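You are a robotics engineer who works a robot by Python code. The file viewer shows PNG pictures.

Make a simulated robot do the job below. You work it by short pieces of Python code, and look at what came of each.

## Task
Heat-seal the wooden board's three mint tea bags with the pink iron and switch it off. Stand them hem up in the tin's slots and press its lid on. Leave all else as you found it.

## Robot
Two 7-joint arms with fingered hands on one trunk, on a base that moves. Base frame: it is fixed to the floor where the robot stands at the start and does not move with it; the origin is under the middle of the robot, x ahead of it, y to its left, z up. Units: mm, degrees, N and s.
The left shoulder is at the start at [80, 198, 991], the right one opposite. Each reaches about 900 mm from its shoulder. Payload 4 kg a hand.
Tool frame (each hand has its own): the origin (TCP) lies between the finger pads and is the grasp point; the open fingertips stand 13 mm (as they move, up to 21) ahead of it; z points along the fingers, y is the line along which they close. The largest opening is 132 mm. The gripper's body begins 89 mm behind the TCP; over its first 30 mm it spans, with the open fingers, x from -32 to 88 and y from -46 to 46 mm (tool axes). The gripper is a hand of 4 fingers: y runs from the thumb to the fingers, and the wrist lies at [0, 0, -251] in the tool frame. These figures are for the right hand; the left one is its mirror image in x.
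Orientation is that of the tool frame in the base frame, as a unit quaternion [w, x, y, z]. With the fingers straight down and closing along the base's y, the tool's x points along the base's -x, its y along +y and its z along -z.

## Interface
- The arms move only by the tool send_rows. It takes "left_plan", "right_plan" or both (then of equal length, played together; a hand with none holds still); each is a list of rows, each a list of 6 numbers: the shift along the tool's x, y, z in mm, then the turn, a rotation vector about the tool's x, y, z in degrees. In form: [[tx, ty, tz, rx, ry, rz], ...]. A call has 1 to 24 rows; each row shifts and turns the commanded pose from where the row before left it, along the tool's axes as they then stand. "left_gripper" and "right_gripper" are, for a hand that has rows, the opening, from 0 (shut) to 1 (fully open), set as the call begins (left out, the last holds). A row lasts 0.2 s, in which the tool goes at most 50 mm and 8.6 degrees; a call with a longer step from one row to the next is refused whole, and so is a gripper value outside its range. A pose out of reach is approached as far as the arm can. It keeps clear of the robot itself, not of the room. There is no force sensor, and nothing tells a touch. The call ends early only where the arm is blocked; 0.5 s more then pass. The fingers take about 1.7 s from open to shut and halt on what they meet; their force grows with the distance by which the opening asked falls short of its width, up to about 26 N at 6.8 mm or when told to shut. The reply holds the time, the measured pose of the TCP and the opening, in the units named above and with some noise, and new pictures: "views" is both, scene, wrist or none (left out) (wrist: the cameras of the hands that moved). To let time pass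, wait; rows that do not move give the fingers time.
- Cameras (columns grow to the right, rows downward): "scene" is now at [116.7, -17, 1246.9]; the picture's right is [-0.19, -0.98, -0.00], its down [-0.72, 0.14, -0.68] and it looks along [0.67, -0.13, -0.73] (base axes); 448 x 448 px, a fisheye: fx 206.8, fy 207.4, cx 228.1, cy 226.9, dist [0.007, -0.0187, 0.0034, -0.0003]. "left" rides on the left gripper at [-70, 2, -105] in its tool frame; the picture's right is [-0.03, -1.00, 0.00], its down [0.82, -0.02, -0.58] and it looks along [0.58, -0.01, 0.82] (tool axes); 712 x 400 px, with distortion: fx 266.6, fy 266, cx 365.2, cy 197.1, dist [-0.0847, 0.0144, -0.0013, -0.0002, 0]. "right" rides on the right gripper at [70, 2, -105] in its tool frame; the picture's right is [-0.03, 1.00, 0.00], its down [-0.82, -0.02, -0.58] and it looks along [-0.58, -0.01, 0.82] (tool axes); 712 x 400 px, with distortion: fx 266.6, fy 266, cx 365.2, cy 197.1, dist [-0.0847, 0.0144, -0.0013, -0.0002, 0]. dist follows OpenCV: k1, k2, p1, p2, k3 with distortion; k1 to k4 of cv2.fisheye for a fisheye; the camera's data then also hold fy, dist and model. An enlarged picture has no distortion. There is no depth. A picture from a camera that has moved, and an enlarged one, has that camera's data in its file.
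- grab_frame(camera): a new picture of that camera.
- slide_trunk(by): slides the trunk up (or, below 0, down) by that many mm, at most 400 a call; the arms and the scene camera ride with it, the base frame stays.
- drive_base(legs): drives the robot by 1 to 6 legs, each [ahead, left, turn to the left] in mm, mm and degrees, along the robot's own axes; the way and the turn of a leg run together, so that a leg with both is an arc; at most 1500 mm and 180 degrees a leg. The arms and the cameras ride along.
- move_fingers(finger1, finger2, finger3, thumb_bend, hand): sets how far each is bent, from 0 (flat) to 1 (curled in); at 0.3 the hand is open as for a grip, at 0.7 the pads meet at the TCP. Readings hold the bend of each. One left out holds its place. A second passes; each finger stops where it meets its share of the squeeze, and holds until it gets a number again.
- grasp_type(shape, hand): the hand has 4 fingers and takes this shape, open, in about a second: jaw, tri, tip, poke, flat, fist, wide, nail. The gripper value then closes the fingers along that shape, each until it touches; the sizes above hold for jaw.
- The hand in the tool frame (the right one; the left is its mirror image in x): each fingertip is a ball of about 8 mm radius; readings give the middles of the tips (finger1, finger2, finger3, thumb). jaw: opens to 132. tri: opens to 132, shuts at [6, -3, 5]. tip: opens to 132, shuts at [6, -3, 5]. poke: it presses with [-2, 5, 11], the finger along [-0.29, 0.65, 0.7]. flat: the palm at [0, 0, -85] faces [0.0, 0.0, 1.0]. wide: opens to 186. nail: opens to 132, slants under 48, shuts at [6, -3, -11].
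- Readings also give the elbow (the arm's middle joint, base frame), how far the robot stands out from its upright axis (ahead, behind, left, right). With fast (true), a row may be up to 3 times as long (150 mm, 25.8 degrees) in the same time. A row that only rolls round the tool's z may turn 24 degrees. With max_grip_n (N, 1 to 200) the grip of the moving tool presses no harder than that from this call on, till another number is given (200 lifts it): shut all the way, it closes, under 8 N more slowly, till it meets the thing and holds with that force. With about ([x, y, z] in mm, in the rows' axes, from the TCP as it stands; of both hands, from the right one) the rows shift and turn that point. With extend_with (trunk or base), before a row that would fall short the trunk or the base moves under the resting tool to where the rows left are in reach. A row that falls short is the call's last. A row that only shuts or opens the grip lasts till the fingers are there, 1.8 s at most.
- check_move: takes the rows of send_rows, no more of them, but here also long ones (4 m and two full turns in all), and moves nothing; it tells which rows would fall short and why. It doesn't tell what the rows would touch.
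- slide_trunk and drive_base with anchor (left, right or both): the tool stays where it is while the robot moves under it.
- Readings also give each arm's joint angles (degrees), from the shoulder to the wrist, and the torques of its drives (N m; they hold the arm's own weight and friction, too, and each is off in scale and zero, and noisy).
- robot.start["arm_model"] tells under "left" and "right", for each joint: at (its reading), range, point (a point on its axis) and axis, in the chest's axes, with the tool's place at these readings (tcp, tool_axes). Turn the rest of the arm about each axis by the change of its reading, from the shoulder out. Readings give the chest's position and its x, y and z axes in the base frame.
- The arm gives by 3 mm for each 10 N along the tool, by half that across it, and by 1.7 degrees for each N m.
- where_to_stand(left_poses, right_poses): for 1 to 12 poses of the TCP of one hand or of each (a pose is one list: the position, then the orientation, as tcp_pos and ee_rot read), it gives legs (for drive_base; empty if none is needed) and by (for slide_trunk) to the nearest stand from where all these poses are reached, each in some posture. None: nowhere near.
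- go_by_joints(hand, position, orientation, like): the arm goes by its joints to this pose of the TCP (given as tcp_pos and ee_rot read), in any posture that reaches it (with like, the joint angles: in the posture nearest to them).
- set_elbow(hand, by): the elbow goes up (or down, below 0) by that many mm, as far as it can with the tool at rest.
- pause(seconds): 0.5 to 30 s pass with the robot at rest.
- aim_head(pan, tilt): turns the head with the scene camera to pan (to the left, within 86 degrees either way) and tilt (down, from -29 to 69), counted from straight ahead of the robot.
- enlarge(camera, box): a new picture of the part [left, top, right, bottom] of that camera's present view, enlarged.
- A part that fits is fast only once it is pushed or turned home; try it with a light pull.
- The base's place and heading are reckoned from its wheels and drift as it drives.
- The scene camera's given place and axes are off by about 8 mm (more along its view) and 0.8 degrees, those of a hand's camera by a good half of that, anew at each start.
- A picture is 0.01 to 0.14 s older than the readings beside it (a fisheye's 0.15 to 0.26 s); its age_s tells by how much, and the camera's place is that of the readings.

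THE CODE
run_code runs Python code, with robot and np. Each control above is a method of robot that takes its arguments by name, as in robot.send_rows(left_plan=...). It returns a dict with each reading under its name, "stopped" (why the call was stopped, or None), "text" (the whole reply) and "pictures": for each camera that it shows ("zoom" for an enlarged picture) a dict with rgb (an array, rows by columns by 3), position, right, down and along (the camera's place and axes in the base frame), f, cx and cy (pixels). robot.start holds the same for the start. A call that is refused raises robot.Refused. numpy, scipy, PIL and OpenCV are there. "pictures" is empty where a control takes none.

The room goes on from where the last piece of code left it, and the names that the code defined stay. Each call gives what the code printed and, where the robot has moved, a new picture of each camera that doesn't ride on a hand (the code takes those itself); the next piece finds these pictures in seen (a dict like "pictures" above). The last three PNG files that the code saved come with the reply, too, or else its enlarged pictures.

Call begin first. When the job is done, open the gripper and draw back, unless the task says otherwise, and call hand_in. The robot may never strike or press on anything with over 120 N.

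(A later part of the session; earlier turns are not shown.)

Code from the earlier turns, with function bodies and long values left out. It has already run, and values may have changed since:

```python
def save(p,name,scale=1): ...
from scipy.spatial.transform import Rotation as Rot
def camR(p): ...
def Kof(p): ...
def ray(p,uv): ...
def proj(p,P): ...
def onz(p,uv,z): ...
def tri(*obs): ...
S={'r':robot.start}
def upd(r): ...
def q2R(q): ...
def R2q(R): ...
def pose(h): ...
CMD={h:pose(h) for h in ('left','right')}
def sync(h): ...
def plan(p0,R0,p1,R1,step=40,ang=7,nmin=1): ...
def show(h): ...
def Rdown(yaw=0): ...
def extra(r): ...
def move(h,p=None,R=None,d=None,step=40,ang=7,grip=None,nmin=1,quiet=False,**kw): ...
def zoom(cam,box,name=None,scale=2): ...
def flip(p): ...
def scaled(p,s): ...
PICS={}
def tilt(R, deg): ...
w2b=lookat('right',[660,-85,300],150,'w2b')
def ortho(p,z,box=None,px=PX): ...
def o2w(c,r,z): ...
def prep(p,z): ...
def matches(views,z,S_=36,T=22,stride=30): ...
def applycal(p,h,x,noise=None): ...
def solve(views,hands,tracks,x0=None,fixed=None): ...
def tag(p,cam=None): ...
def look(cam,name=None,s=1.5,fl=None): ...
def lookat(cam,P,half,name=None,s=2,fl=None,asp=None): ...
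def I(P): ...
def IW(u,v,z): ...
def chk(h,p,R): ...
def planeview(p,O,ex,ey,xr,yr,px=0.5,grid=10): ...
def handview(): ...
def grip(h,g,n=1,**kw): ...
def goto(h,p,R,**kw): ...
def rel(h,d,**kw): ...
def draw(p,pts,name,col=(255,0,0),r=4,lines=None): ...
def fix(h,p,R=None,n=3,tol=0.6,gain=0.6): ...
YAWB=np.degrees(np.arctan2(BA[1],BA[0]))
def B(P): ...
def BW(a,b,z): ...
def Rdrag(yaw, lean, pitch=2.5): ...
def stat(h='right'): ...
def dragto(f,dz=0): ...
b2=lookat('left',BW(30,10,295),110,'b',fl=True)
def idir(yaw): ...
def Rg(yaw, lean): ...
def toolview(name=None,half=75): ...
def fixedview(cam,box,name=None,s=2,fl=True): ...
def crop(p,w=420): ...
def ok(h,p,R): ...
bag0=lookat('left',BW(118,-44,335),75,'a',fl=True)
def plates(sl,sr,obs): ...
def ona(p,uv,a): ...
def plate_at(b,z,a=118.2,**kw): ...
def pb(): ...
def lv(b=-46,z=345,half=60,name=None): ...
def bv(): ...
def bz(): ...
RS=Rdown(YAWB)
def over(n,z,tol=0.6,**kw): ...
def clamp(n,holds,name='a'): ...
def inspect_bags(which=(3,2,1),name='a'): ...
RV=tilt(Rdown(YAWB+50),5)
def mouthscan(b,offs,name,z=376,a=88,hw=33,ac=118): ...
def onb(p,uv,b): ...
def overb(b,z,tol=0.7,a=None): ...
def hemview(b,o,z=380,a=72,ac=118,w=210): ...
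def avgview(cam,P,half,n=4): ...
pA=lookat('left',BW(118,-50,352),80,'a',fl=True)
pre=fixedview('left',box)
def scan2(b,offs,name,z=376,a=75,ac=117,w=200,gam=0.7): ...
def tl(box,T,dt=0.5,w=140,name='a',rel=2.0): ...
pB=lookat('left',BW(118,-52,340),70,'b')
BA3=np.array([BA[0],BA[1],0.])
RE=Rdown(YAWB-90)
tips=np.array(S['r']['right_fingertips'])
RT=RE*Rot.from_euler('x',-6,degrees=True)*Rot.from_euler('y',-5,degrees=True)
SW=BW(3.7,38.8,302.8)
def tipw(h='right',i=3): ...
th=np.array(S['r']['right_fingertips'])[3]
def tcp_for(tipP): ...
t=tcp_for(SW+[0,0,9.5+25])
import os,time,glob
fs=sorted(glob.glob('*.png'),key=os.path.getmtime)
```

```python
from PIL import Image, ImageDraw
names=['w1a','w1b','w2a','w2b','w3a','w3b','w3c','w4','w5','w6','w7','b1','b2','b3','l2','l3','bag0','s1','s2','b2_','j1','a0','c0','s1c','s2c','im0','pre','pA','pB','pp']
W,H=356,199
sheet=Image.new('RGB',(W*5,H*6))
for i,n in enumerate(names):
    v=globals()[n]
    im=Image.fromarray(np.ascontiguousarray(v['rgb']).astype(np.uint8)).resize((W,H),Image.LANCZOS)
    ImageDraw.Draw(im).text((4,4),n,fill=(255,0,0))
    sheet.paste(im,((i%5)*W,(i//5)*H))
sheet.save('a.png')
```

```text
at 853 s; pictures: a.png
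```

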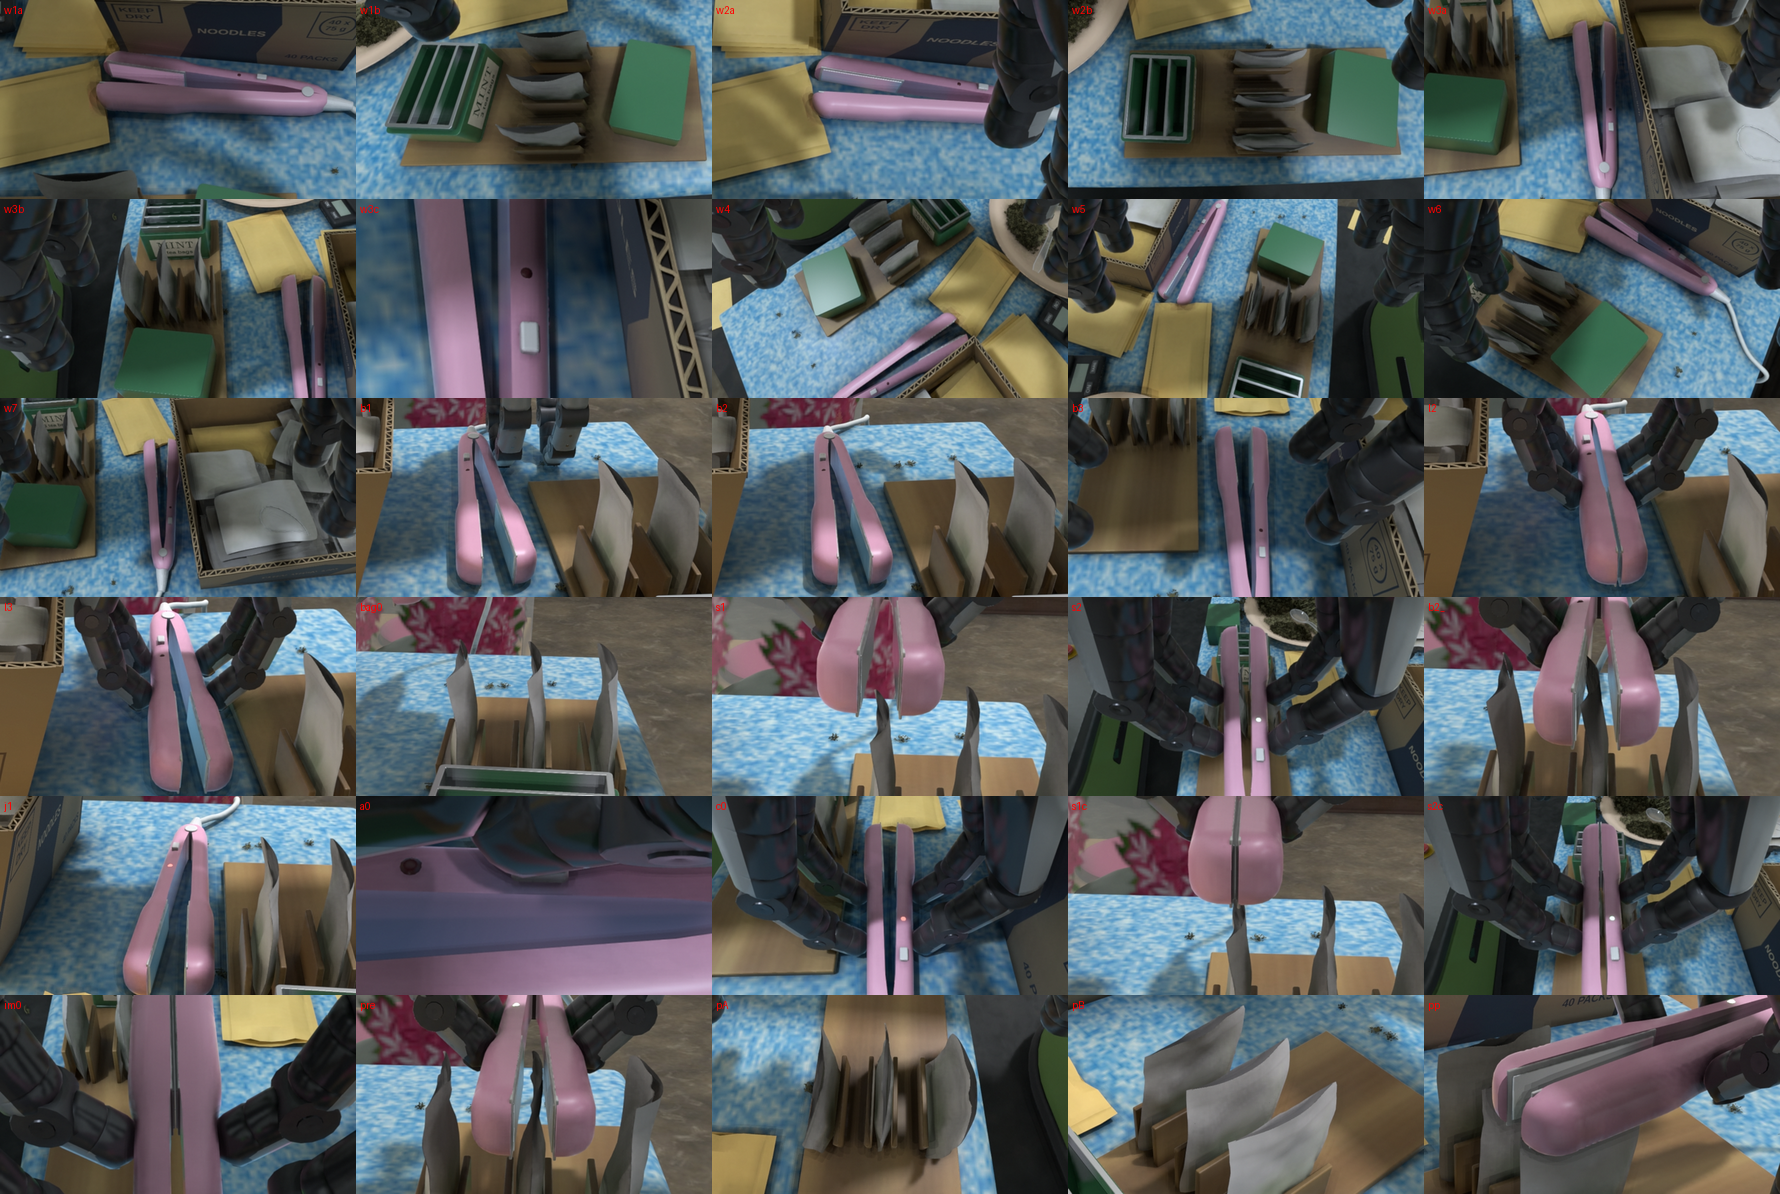

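```python
save(bag0,'a.png');save(w2b,'b.png');save(b2,'c.png')
for n in ('bag0','w2b','b2','pA','pB'):
    v=globals()[n];print(n,B(v['position']),v['along'],v['f'],v.get('cam'))
```

```text
bag0 [375.3 -46.7 440.7] [-0.1 -0.9 -0.5] 2513.4 None
w2b [163.5 -51.2 591.6] [ 0.3 -0.1 -1. ] 1316.8 None
b2 [380.5  96.8 513.2] [-0.2 -0.8 -0.6] 2635.2 None
pA [150.8 -50.9 506.3] [-0.1 -0.6 -0.8] 1232.4 None
pB [ 241.  -175.   508.1] [ 0.4 -0.5 -0.8] 2361.6 None
at 853 s; pictures: a.png, b.png, c.png
```

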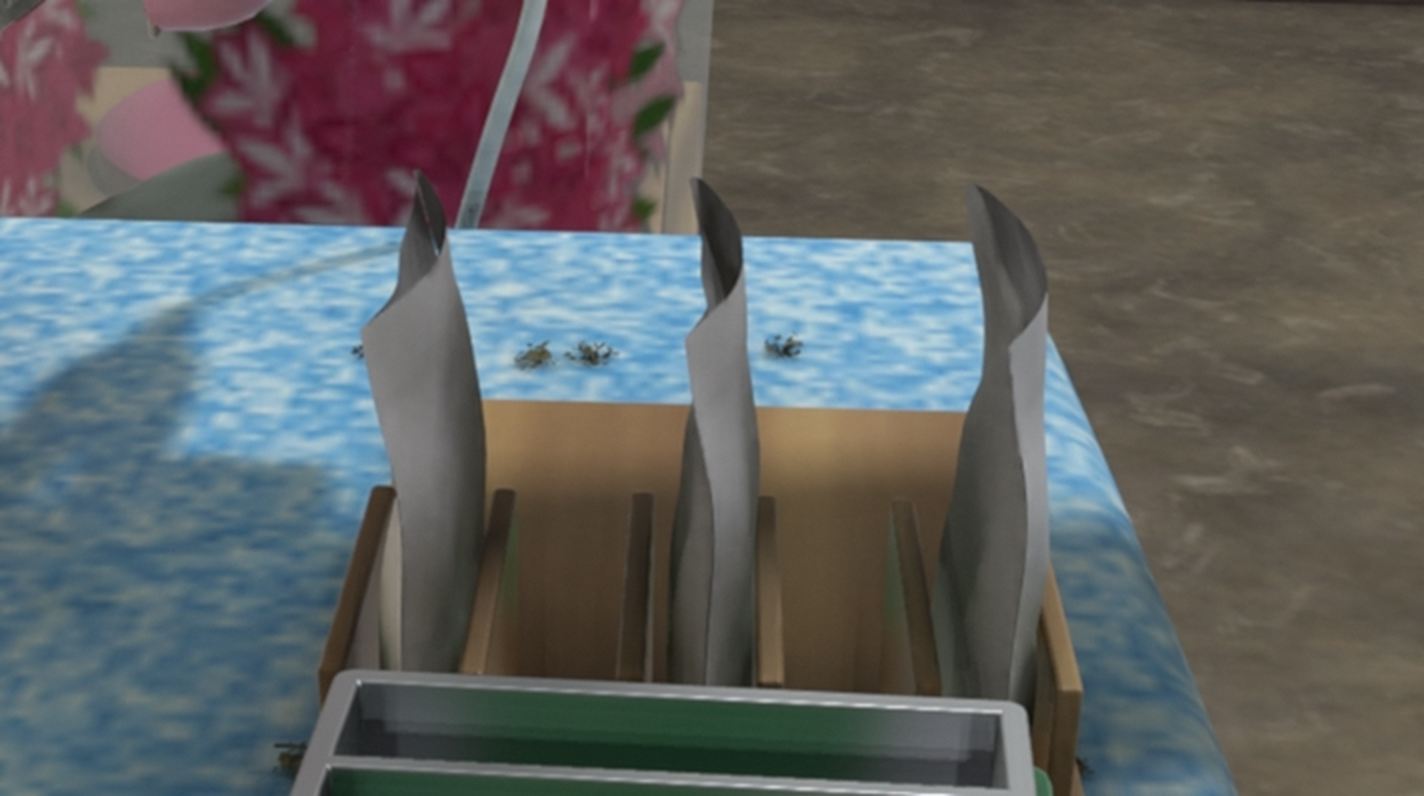

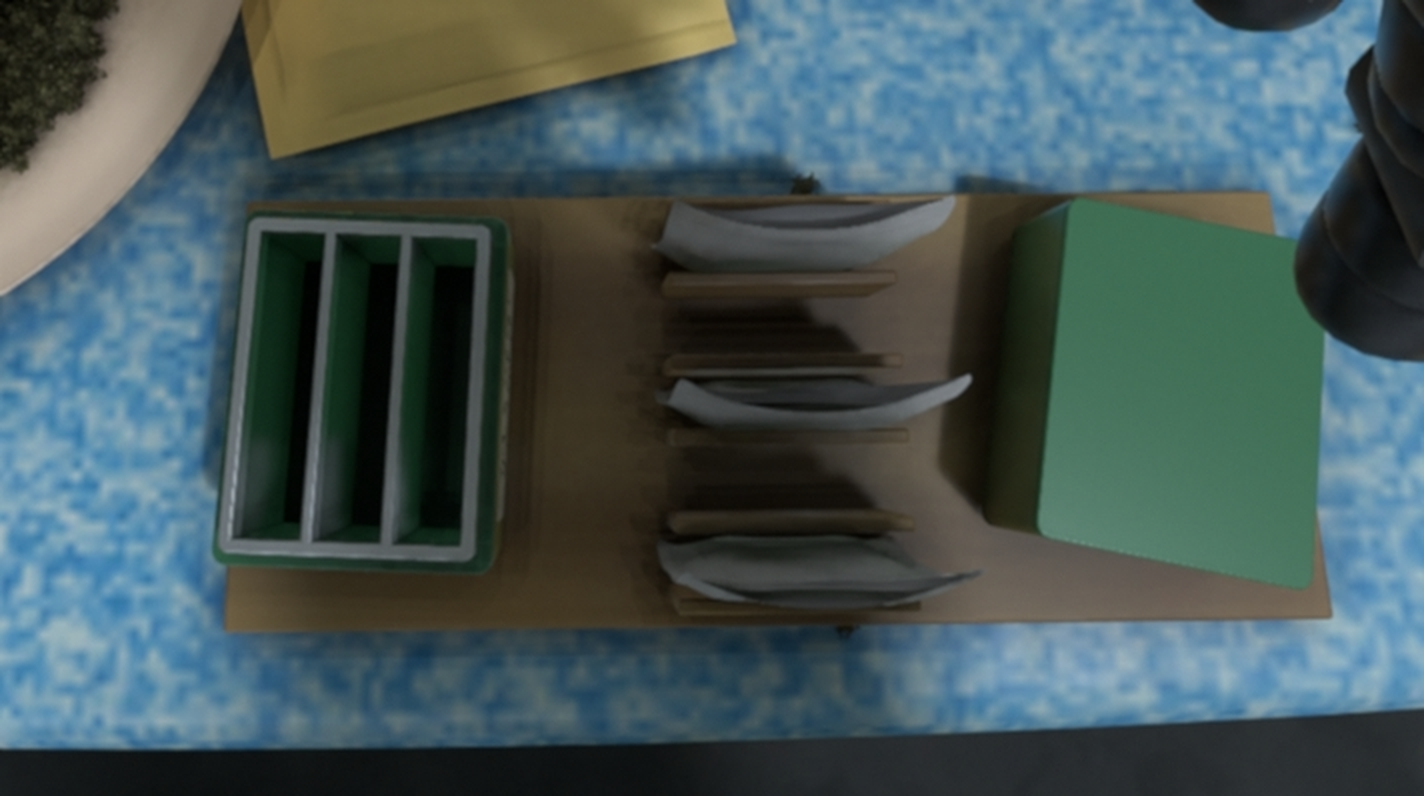

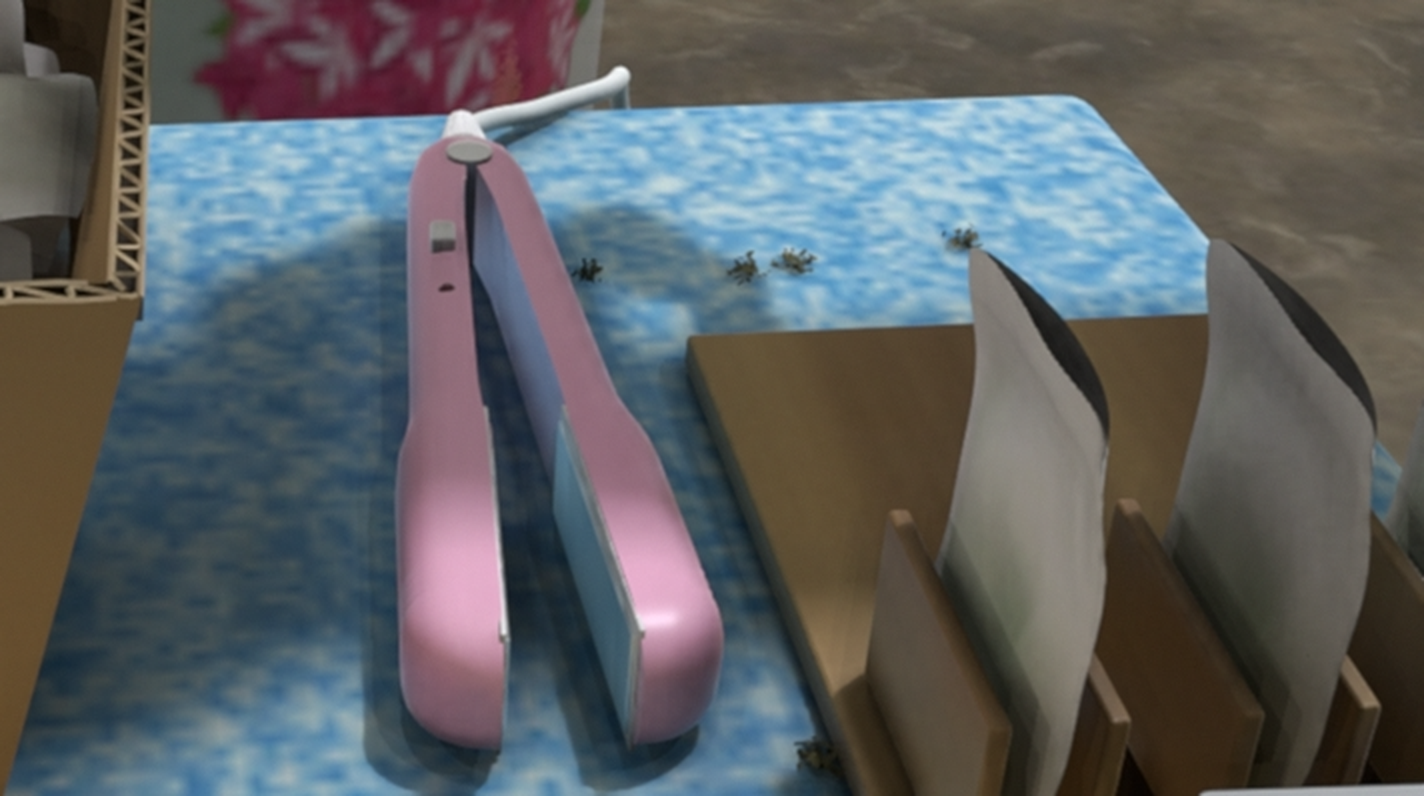

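```python
save(pA,'a.png');save(pB,'b.png');save(pre,'c.png')
```

```text
at 853 s; pictures: a.png, b.png, c.png
```

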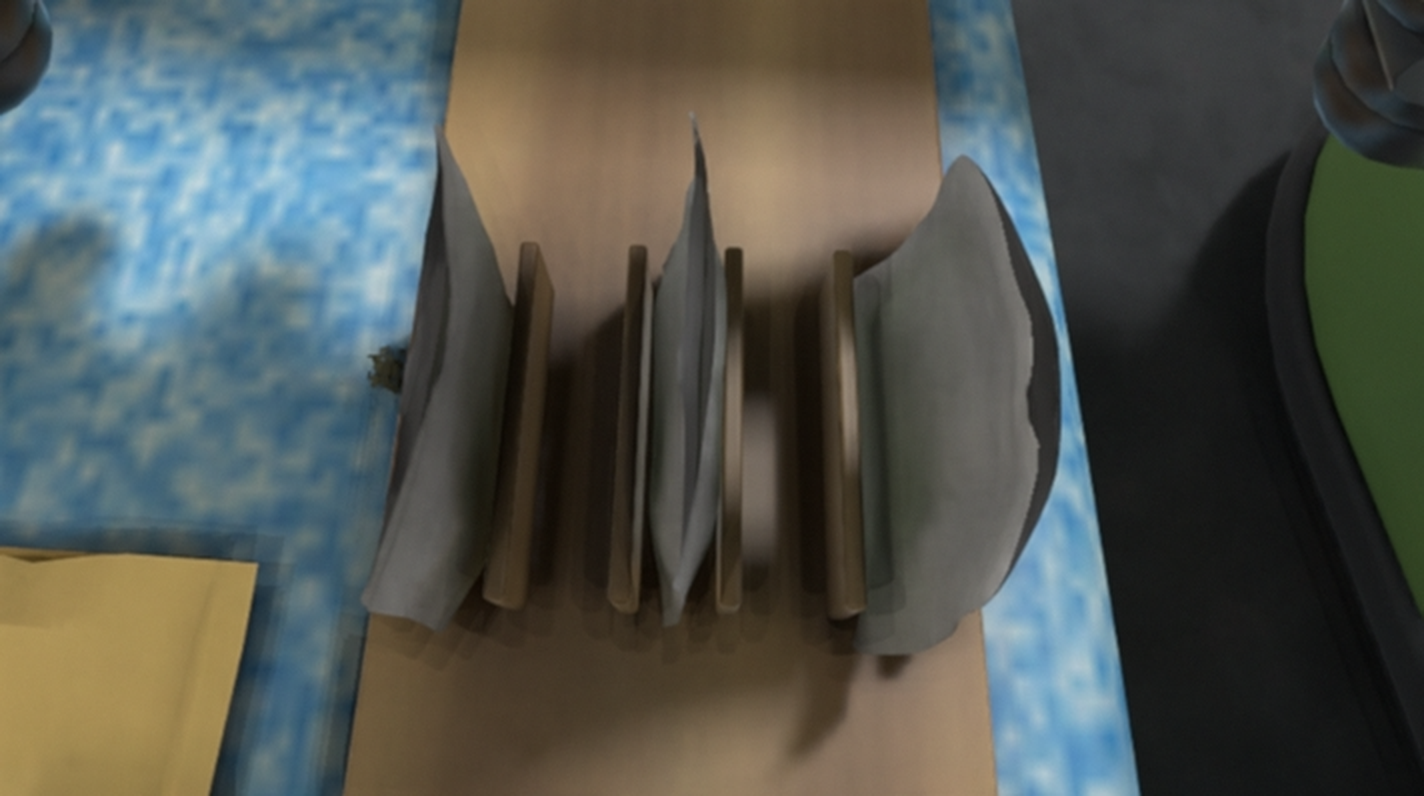

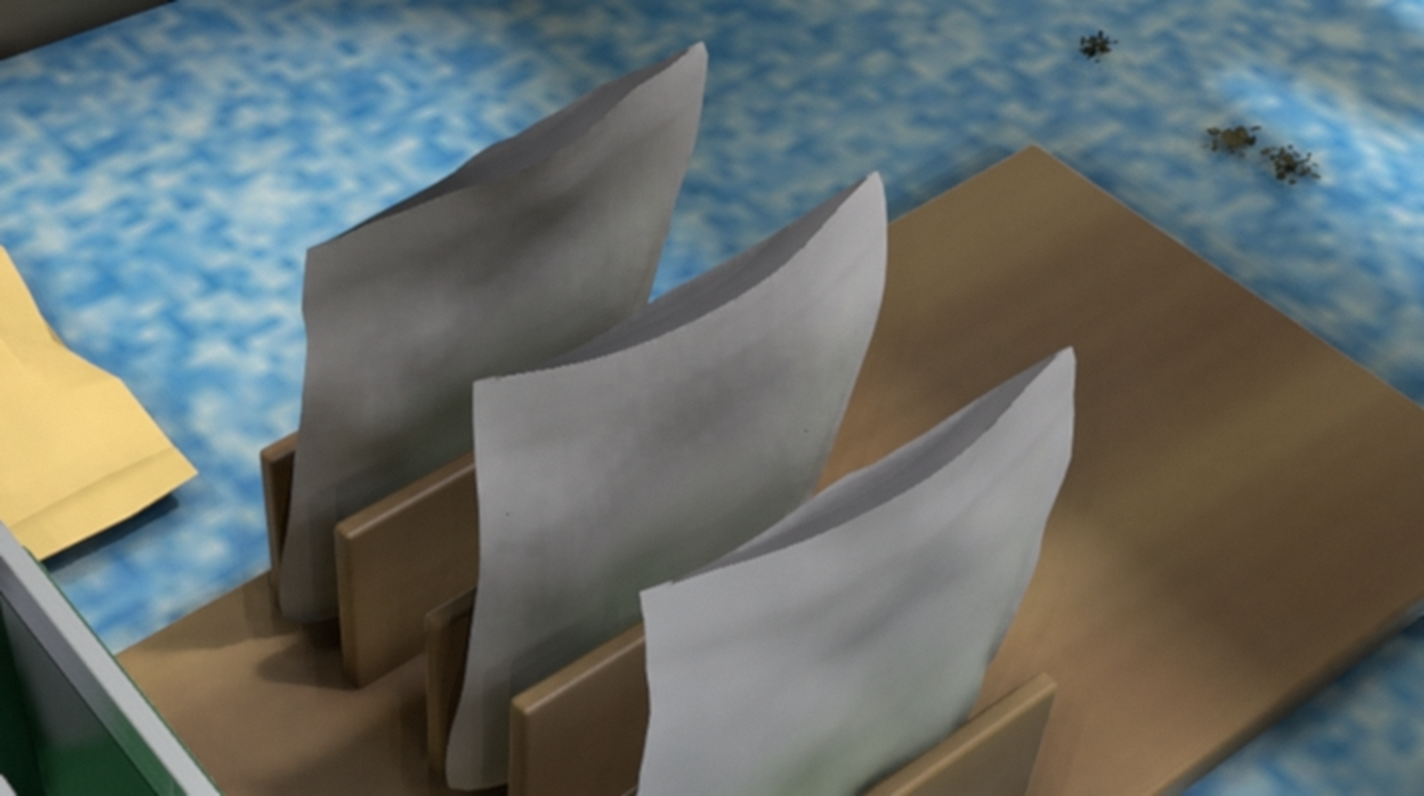

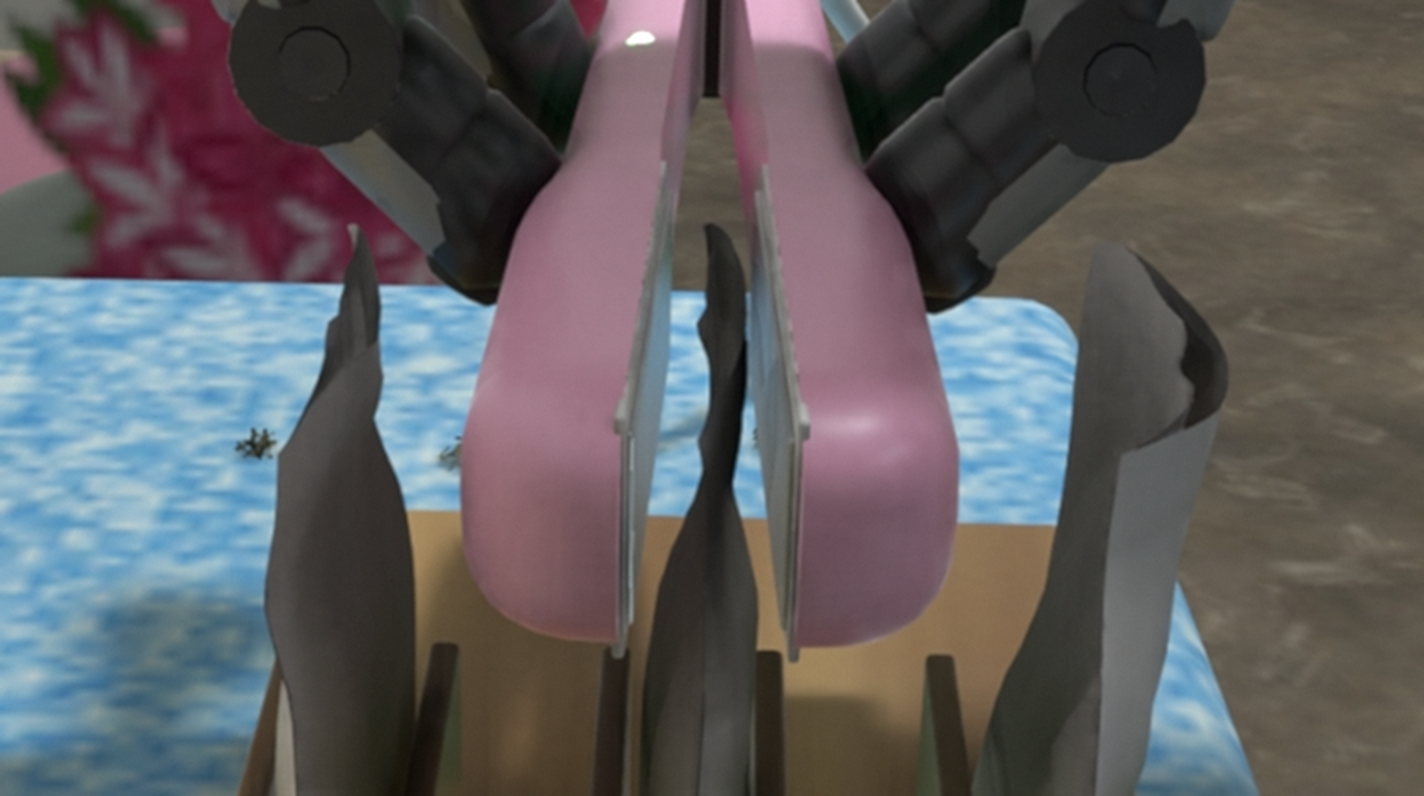

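```python
t=tcp_for(SW+[0,0,9.5+5])
e=CMD['right'][0]-pose('right')[0]
move('right',t+e,CMD['right'][1],quiet=True,step=10);fix('right',t,RT,n=3,gain=0.5)
print('thumb',B(tipw()));stat()
pR=lookat('right',SW+[0,0,3],35,'a')
pL=lookat('left',SW+[0,0,10],70,'b',fl=True)
print(proj(pR,SW),proj(pR,tipw()),proj(pR,tipw()-[0,0,9.5]))
```

```text
right at [ 735.4 -206.9  324.4] off [-0.2 -1.1 -0.6] rot [-0.4 -0.1  0.2]
thumb [  2.4  38.9 316.8]
pos [ 735.4 -206.9  324.4] err [-0.1  1.9 -3.5] tips [[18.3, 23.8, 4.9], [-18.7, 25.5, 5.3], [-18.2, -25.9, 4.5], [18.0, -24.1, 3.7]] tq [0.15, 11.22, 9.78, 5.95, 0.07, 0.02, -0.01] open 32.7
[698.8 364.4] [741.4 210.4] [729.7 315.5]
at 856 s; pictures: scene, a.png, b.png
```

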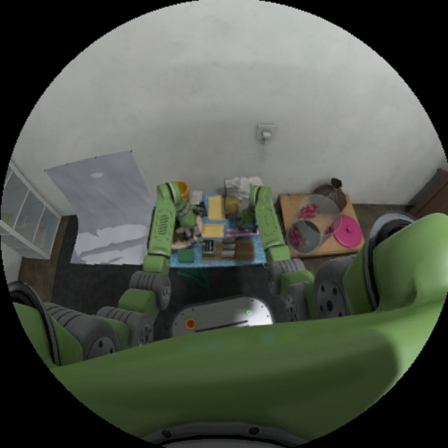

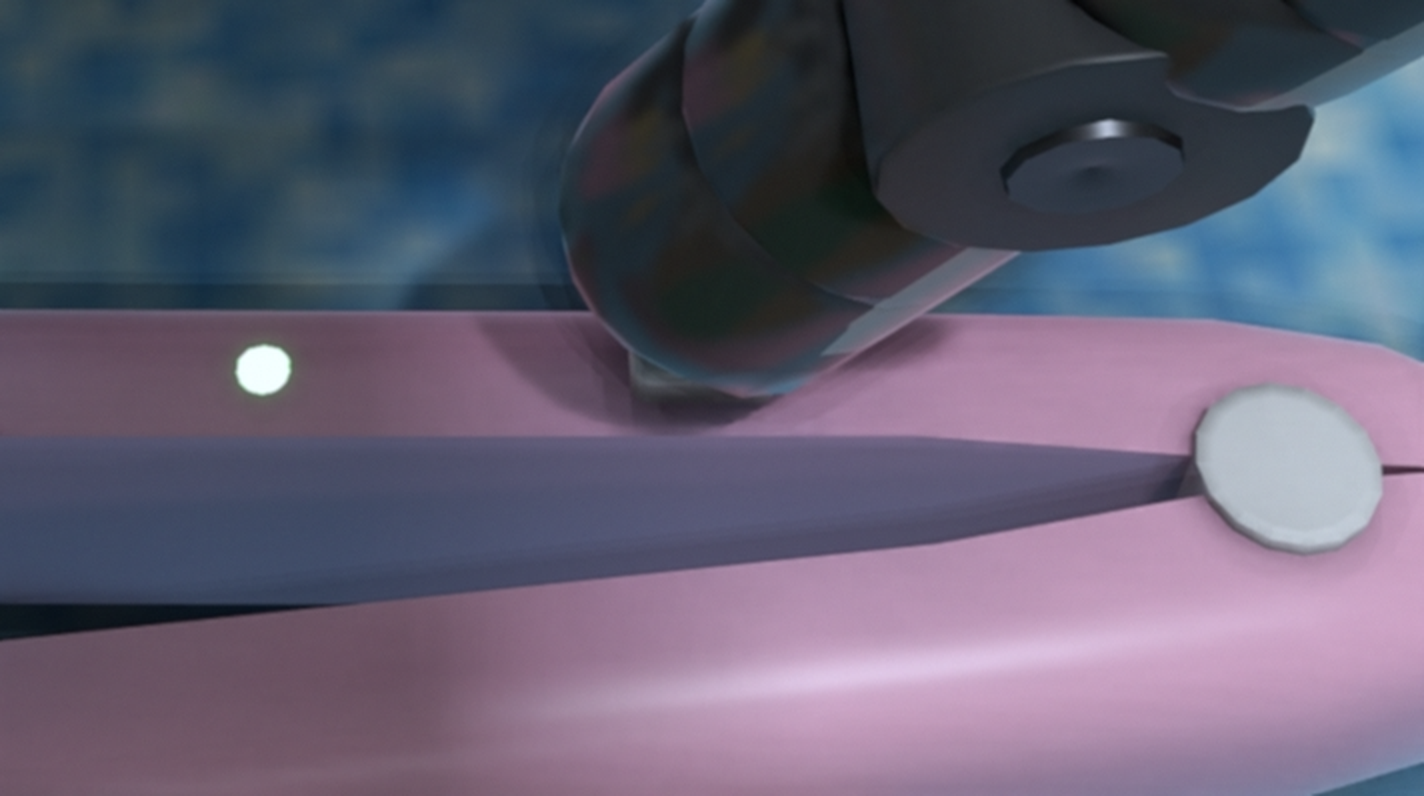

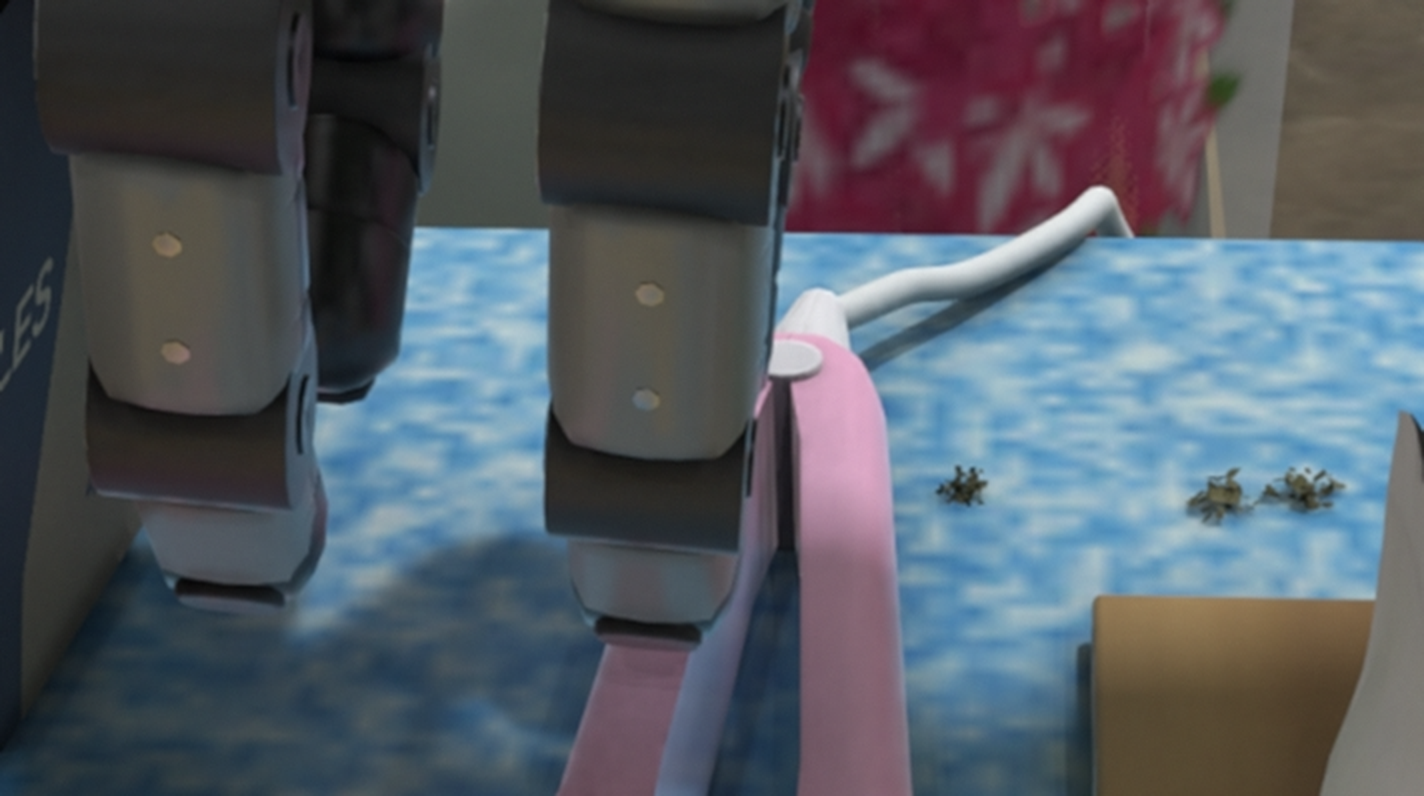

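```python
move('right',d=0.8*BA3,quiet=True)
for i in range(6):
    move('right',d=[0,0,-1.3],quiet=True)
    p=tipw();err=pose('right')[0]-CMD['right'][0]
    print(i,'thumb',B(p),'err',err,S['r']['right_fingertips'][3],S['r']['right_joint_torques'] if 'right_joint_torques' in S['r'] else '')
    if err[2]>-1.8: break
stat()
pR=lookat('right',SW+[0,0,3],35,'a')
```

```text
0 thumb [  4.1  38.6 315.5] err [-0.2  2.8 -3.5] [18.0, -24.1, 3.7] 
1 thumb [  4.   39.1 315. ] err [ 0.2  2.6 -2.7] [18.0, -24.1, 3.7] 
2 thumb [  4.1  39.9 312.9] err [ 1.   2.6 -3.5] [18.0, -24.1, 3.7] 
3 thumb [  4.5  39.2 311.4] err [ 0.9  2.4 -2.2] [18.7, -23.6, 5.2] 
4 thumb [  4.5  39.6 311.4] err [ 1.3  2.3 -0.9] [18.7, -23.6, 5.2] 
pos [ 736.9 -205.7  320.5] err [ 1.3  2.3 -0.9] tips [[18.3, 23.8, 4.9], [-18.7, 25.5, 5.3], [-18.2, -25.9, 4.5], [18.7, -23.6, 5.2]] tq [0.28, 9.03, 7.78, 4.09, 0.02, -0.25, -0.01] open 31.9
at 859 s; pictures: scene, a.png
```

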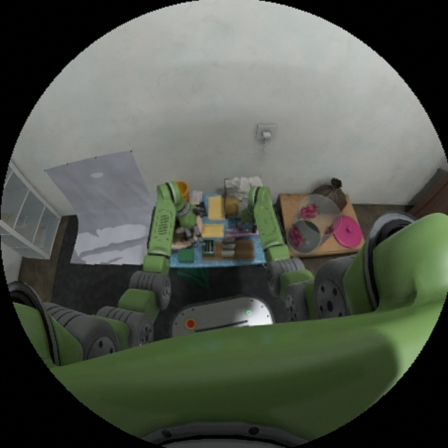

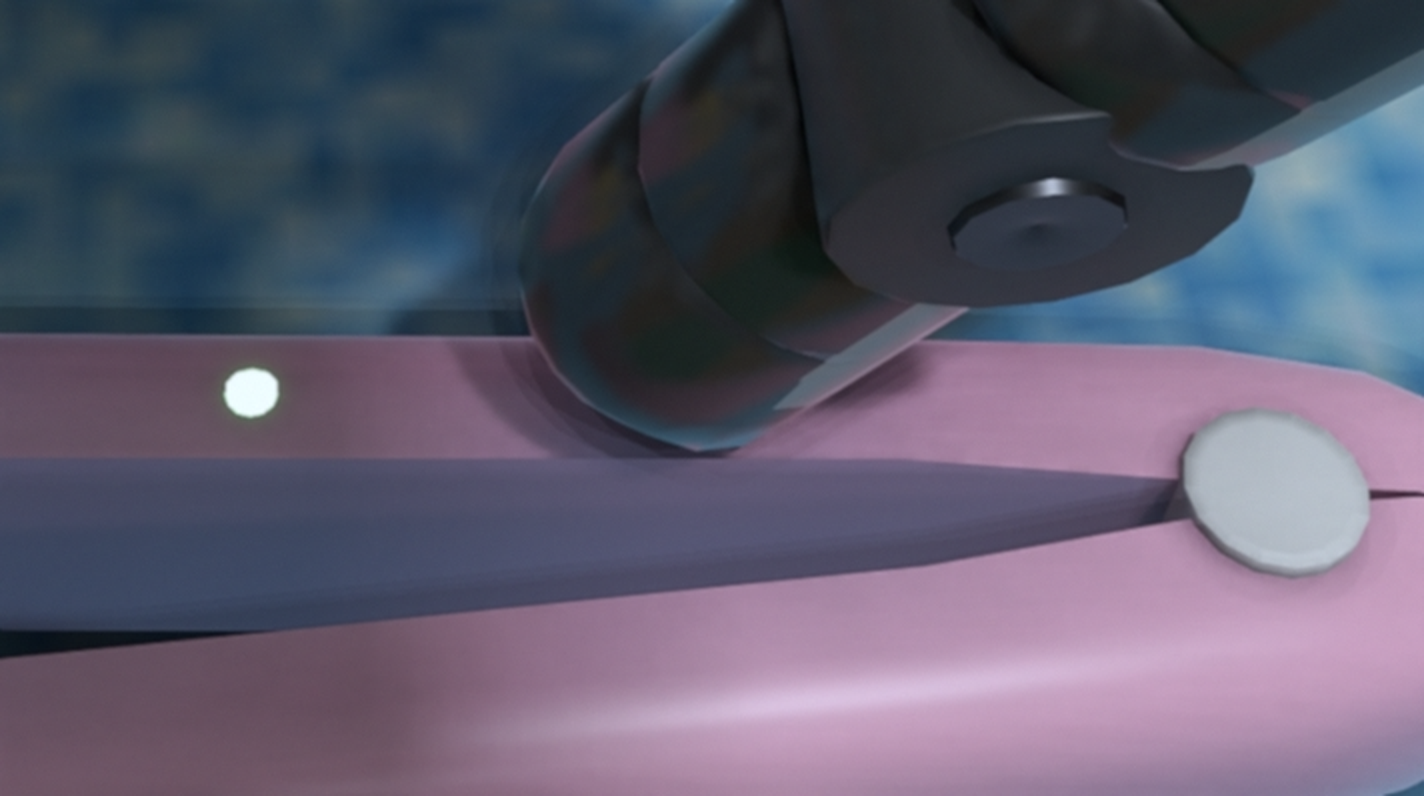

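```python
def lampstate():
    p=lookat('right',SW+[0,0,3],35)
    im=p['rgb'].astype(int); m=(im.min(2)>235)
    return p,int(m.sum())
h0=onz(pR,(1276,488),302);print('hinge',B(h0),'lamp',B(onz(pR,(251,392),300.5)))
move('right',d=[0,0,-0.6],quiet=True)
ims=[]
for i in range(4):
    move('right',d=2.0*BA3,quiet=True)
    p,n=lampstate();ims.append(p['rgb'][200:700,100:1424])
    print(i,B(tipw()),'bright',n);stat()
    if n<50: break
Image.fromarray(np.vstack(ims).astype(np.uint8)).save('a.png')
```

```text
hinge [-22.   31.3 302. ] lamp [ 25.7  40.5 300.5]
0 [  4.8  38.7 311.9] bright 0
pos [ 736.5 -203.9  321.3] err [0.6 2.1 0.5] tips [[18.3, 23.8, 4.9], [-18.7, 25.5, 5.3], [-18.2, -25.9, 4.5], [19.0, -25.0, 5.4]] tq [-0.23, 8.1, 7.71, 4.3, 0.23, -0.05, 0.02] open 33.5
at 860 s; pictures: scene, a.png
```

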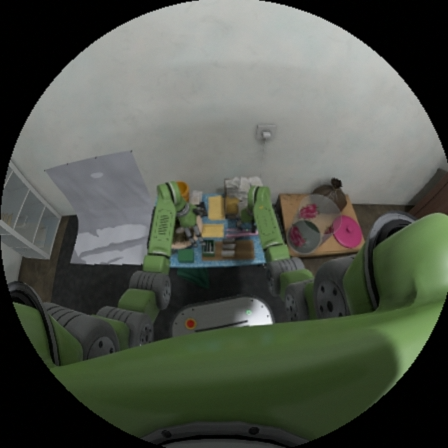

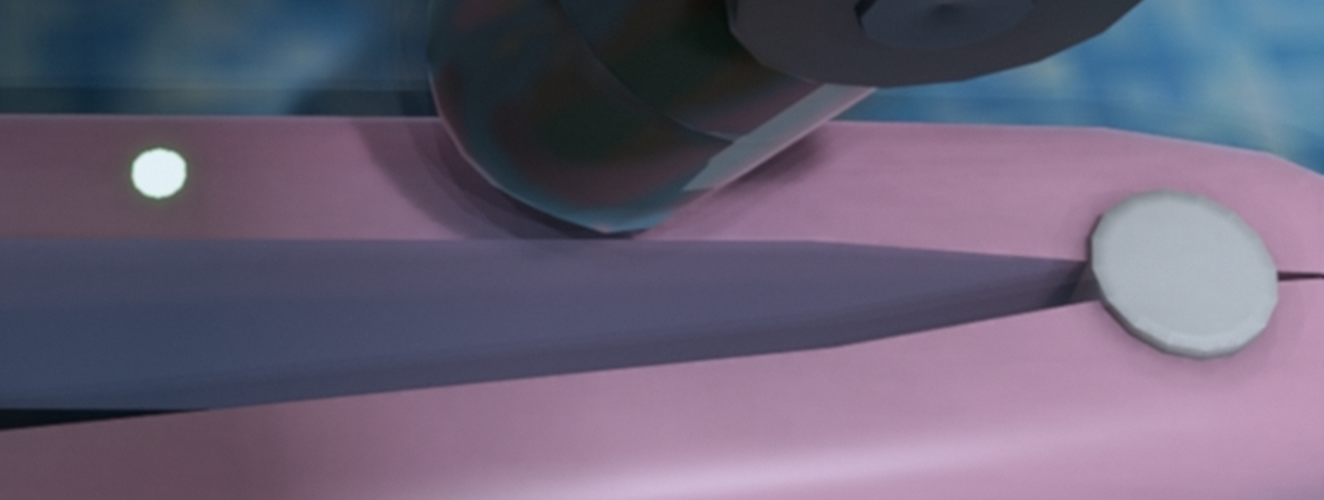

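```python
def lampstate():
    p=lookat('right',SW+[0,0,3],35)
    im=p['rgb'].astype(int)[:,:700]; m=(im.min(2)>200)
    return p,int(m.sum())
ims=[]
for i in range(4):
    move('right',d=2.0*BA3,quiet=True)
    p,n=lampstate();ims.append(p['rgb'][250:650,100:1424])
    print(i,B(tipw()),'bright',n);stat()
    if n<50: break
Image.fromarray(np.vstack(ims).astype(np.uint8)).save('a.png')
```

```text
0 [  6.2  40.7 312.3] bright 2616
pos [ 737.4 -202.   322.2] err [1.1 2.1 1.4] tips [[18.3, 23.8, 4.9], [-18.7, 25.5, 5.3], [-18.2, -25.9, 4.5], [17.7, -25.6, 6.1]] tq [-0.52, 8.31, 7.43, 3.7, 0.4, 0.13, 0.0] open 33.9
1 [ 11.2  40.6 311.7] bright 0
pos [ 738.4 -199.5  321. ] err [1.8 2.6 0.2] tips [[18.3, 23.8, 4.9], [-18.7, 25.5, 5.3], [-18.2, -25.9, 4.5], [18.3, -23.2, 5.5]] tq [0.11, 7.87, 7.37, 3.94, 0.3, 0.22, 0.01] open 33.2
at 861 s; pictures: scene, a.png
```

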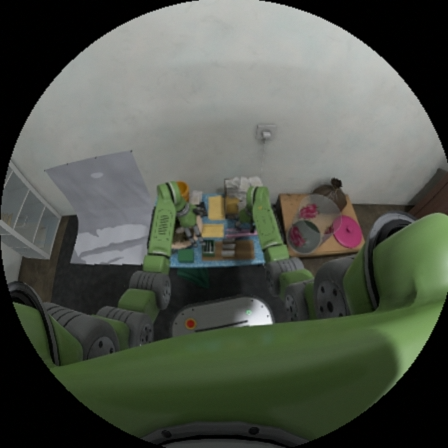

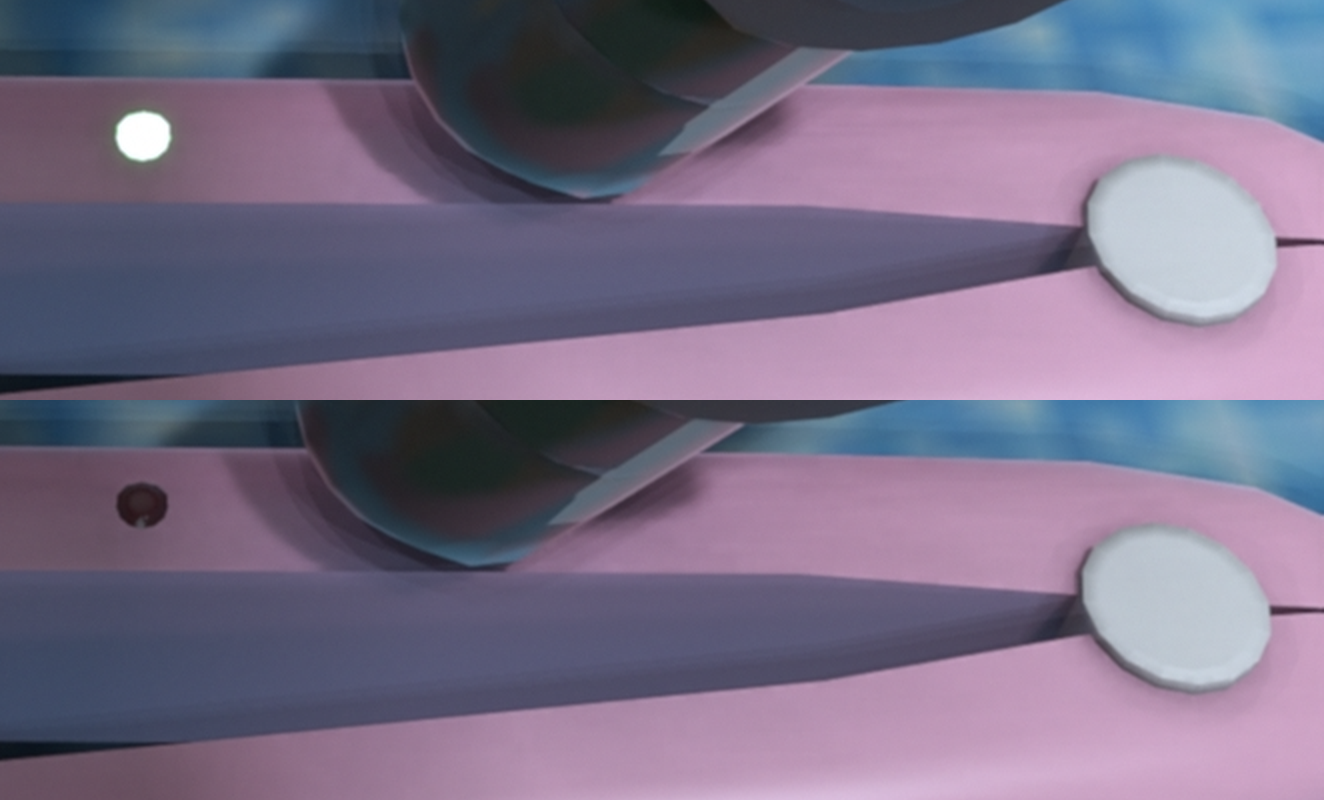

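```python
move('right',d=[0,0,8],quiet=True,step=4)
move('right',d=[0,0,35],quiet=True)
stat()
pR=lookat('right',SW+[0,0,3],60,'a')
pL=lookat('left',BW(60,30,300),110,'b',fl=True)
```

```text
pos [ 735.9 -199.2  360.2] err [-0.7  2.9 -3.6] tips [[18.3, 23.8, 4.9], [-18.7, 25.5, 5.3], [-18.2, -25.9, 4.5], [17.6, -24.8, 6.2]] tq [0.4, 11.03, 10.18, 6.13, -0.01, 0.08, -0.07] open 32.0
at 862 s; pictures: scene, a.png, b.png
```

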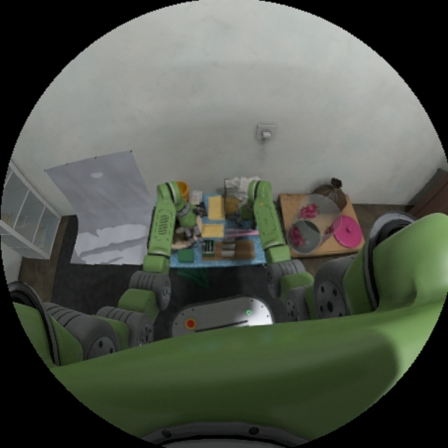

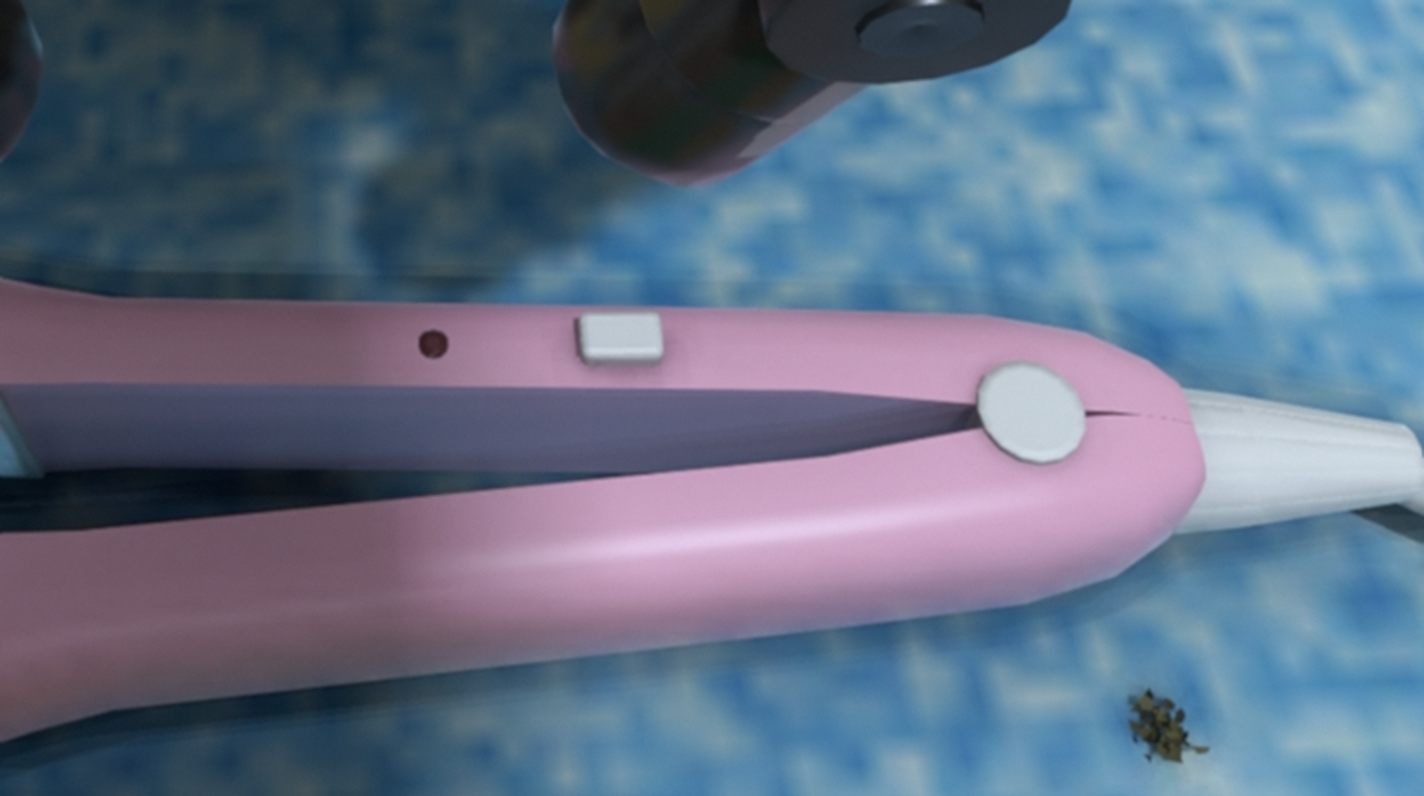

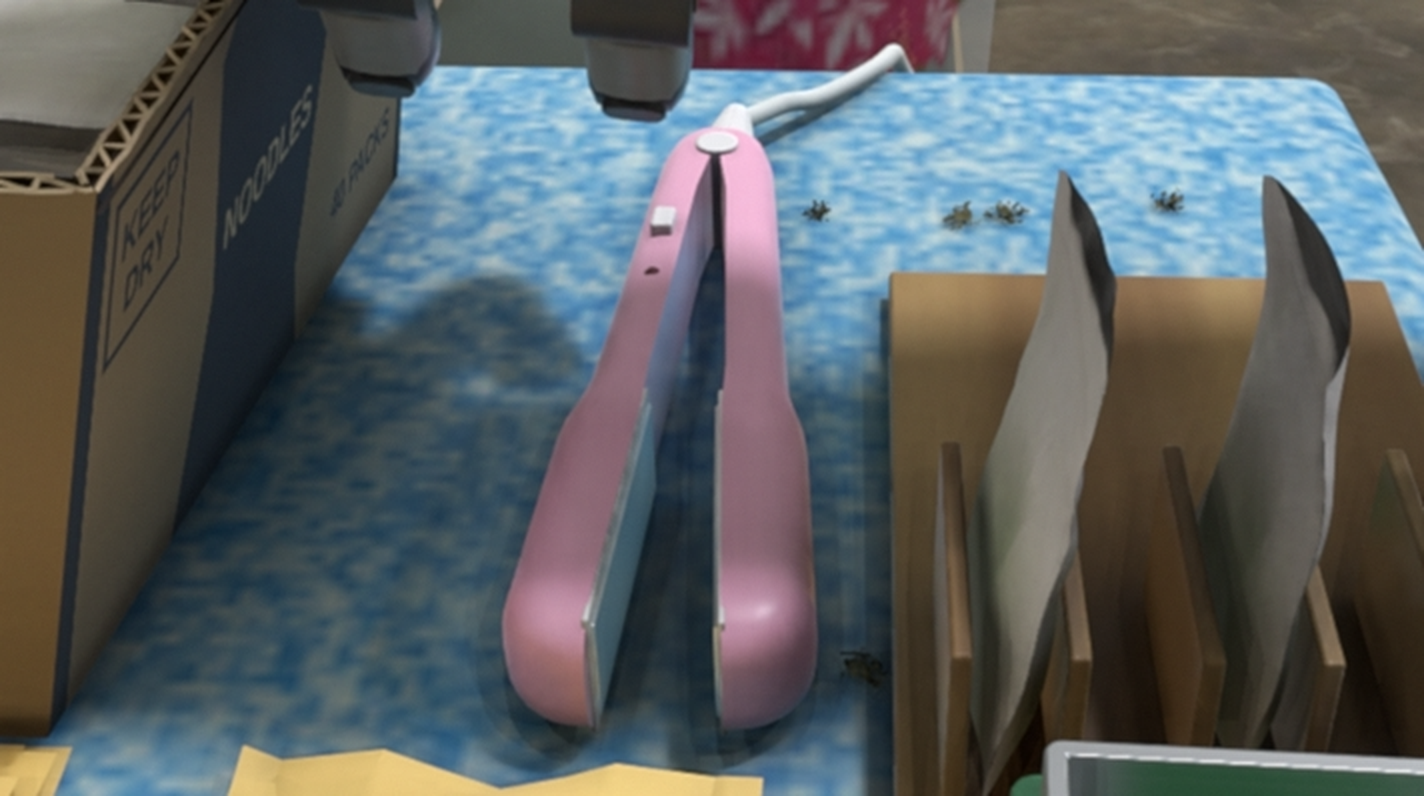

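```python
move('right',BW(30,20,420),RT,quiet=True)
move('right',BW(20,-46,420),RS,quiet=True)
print(B(pose('left')[0]))
move('left',BW(190,-110,405),RV,quiet=True)
upd(robot.pause(seconds=0.5))
pR=lookat('right',BW(118,-46,335),75,'a')
pL=lookat('left',BW(118,-46,335),75,'b',fl=False)
print(B(pR['position']),B(pL['position']))
```

```text
[236.7  11.7 399.2]
[-48.1 -48.2 518.2] [ 241.9 -173.5  507.6]
at 869 s; pictures: scene, a.png, b.png
```

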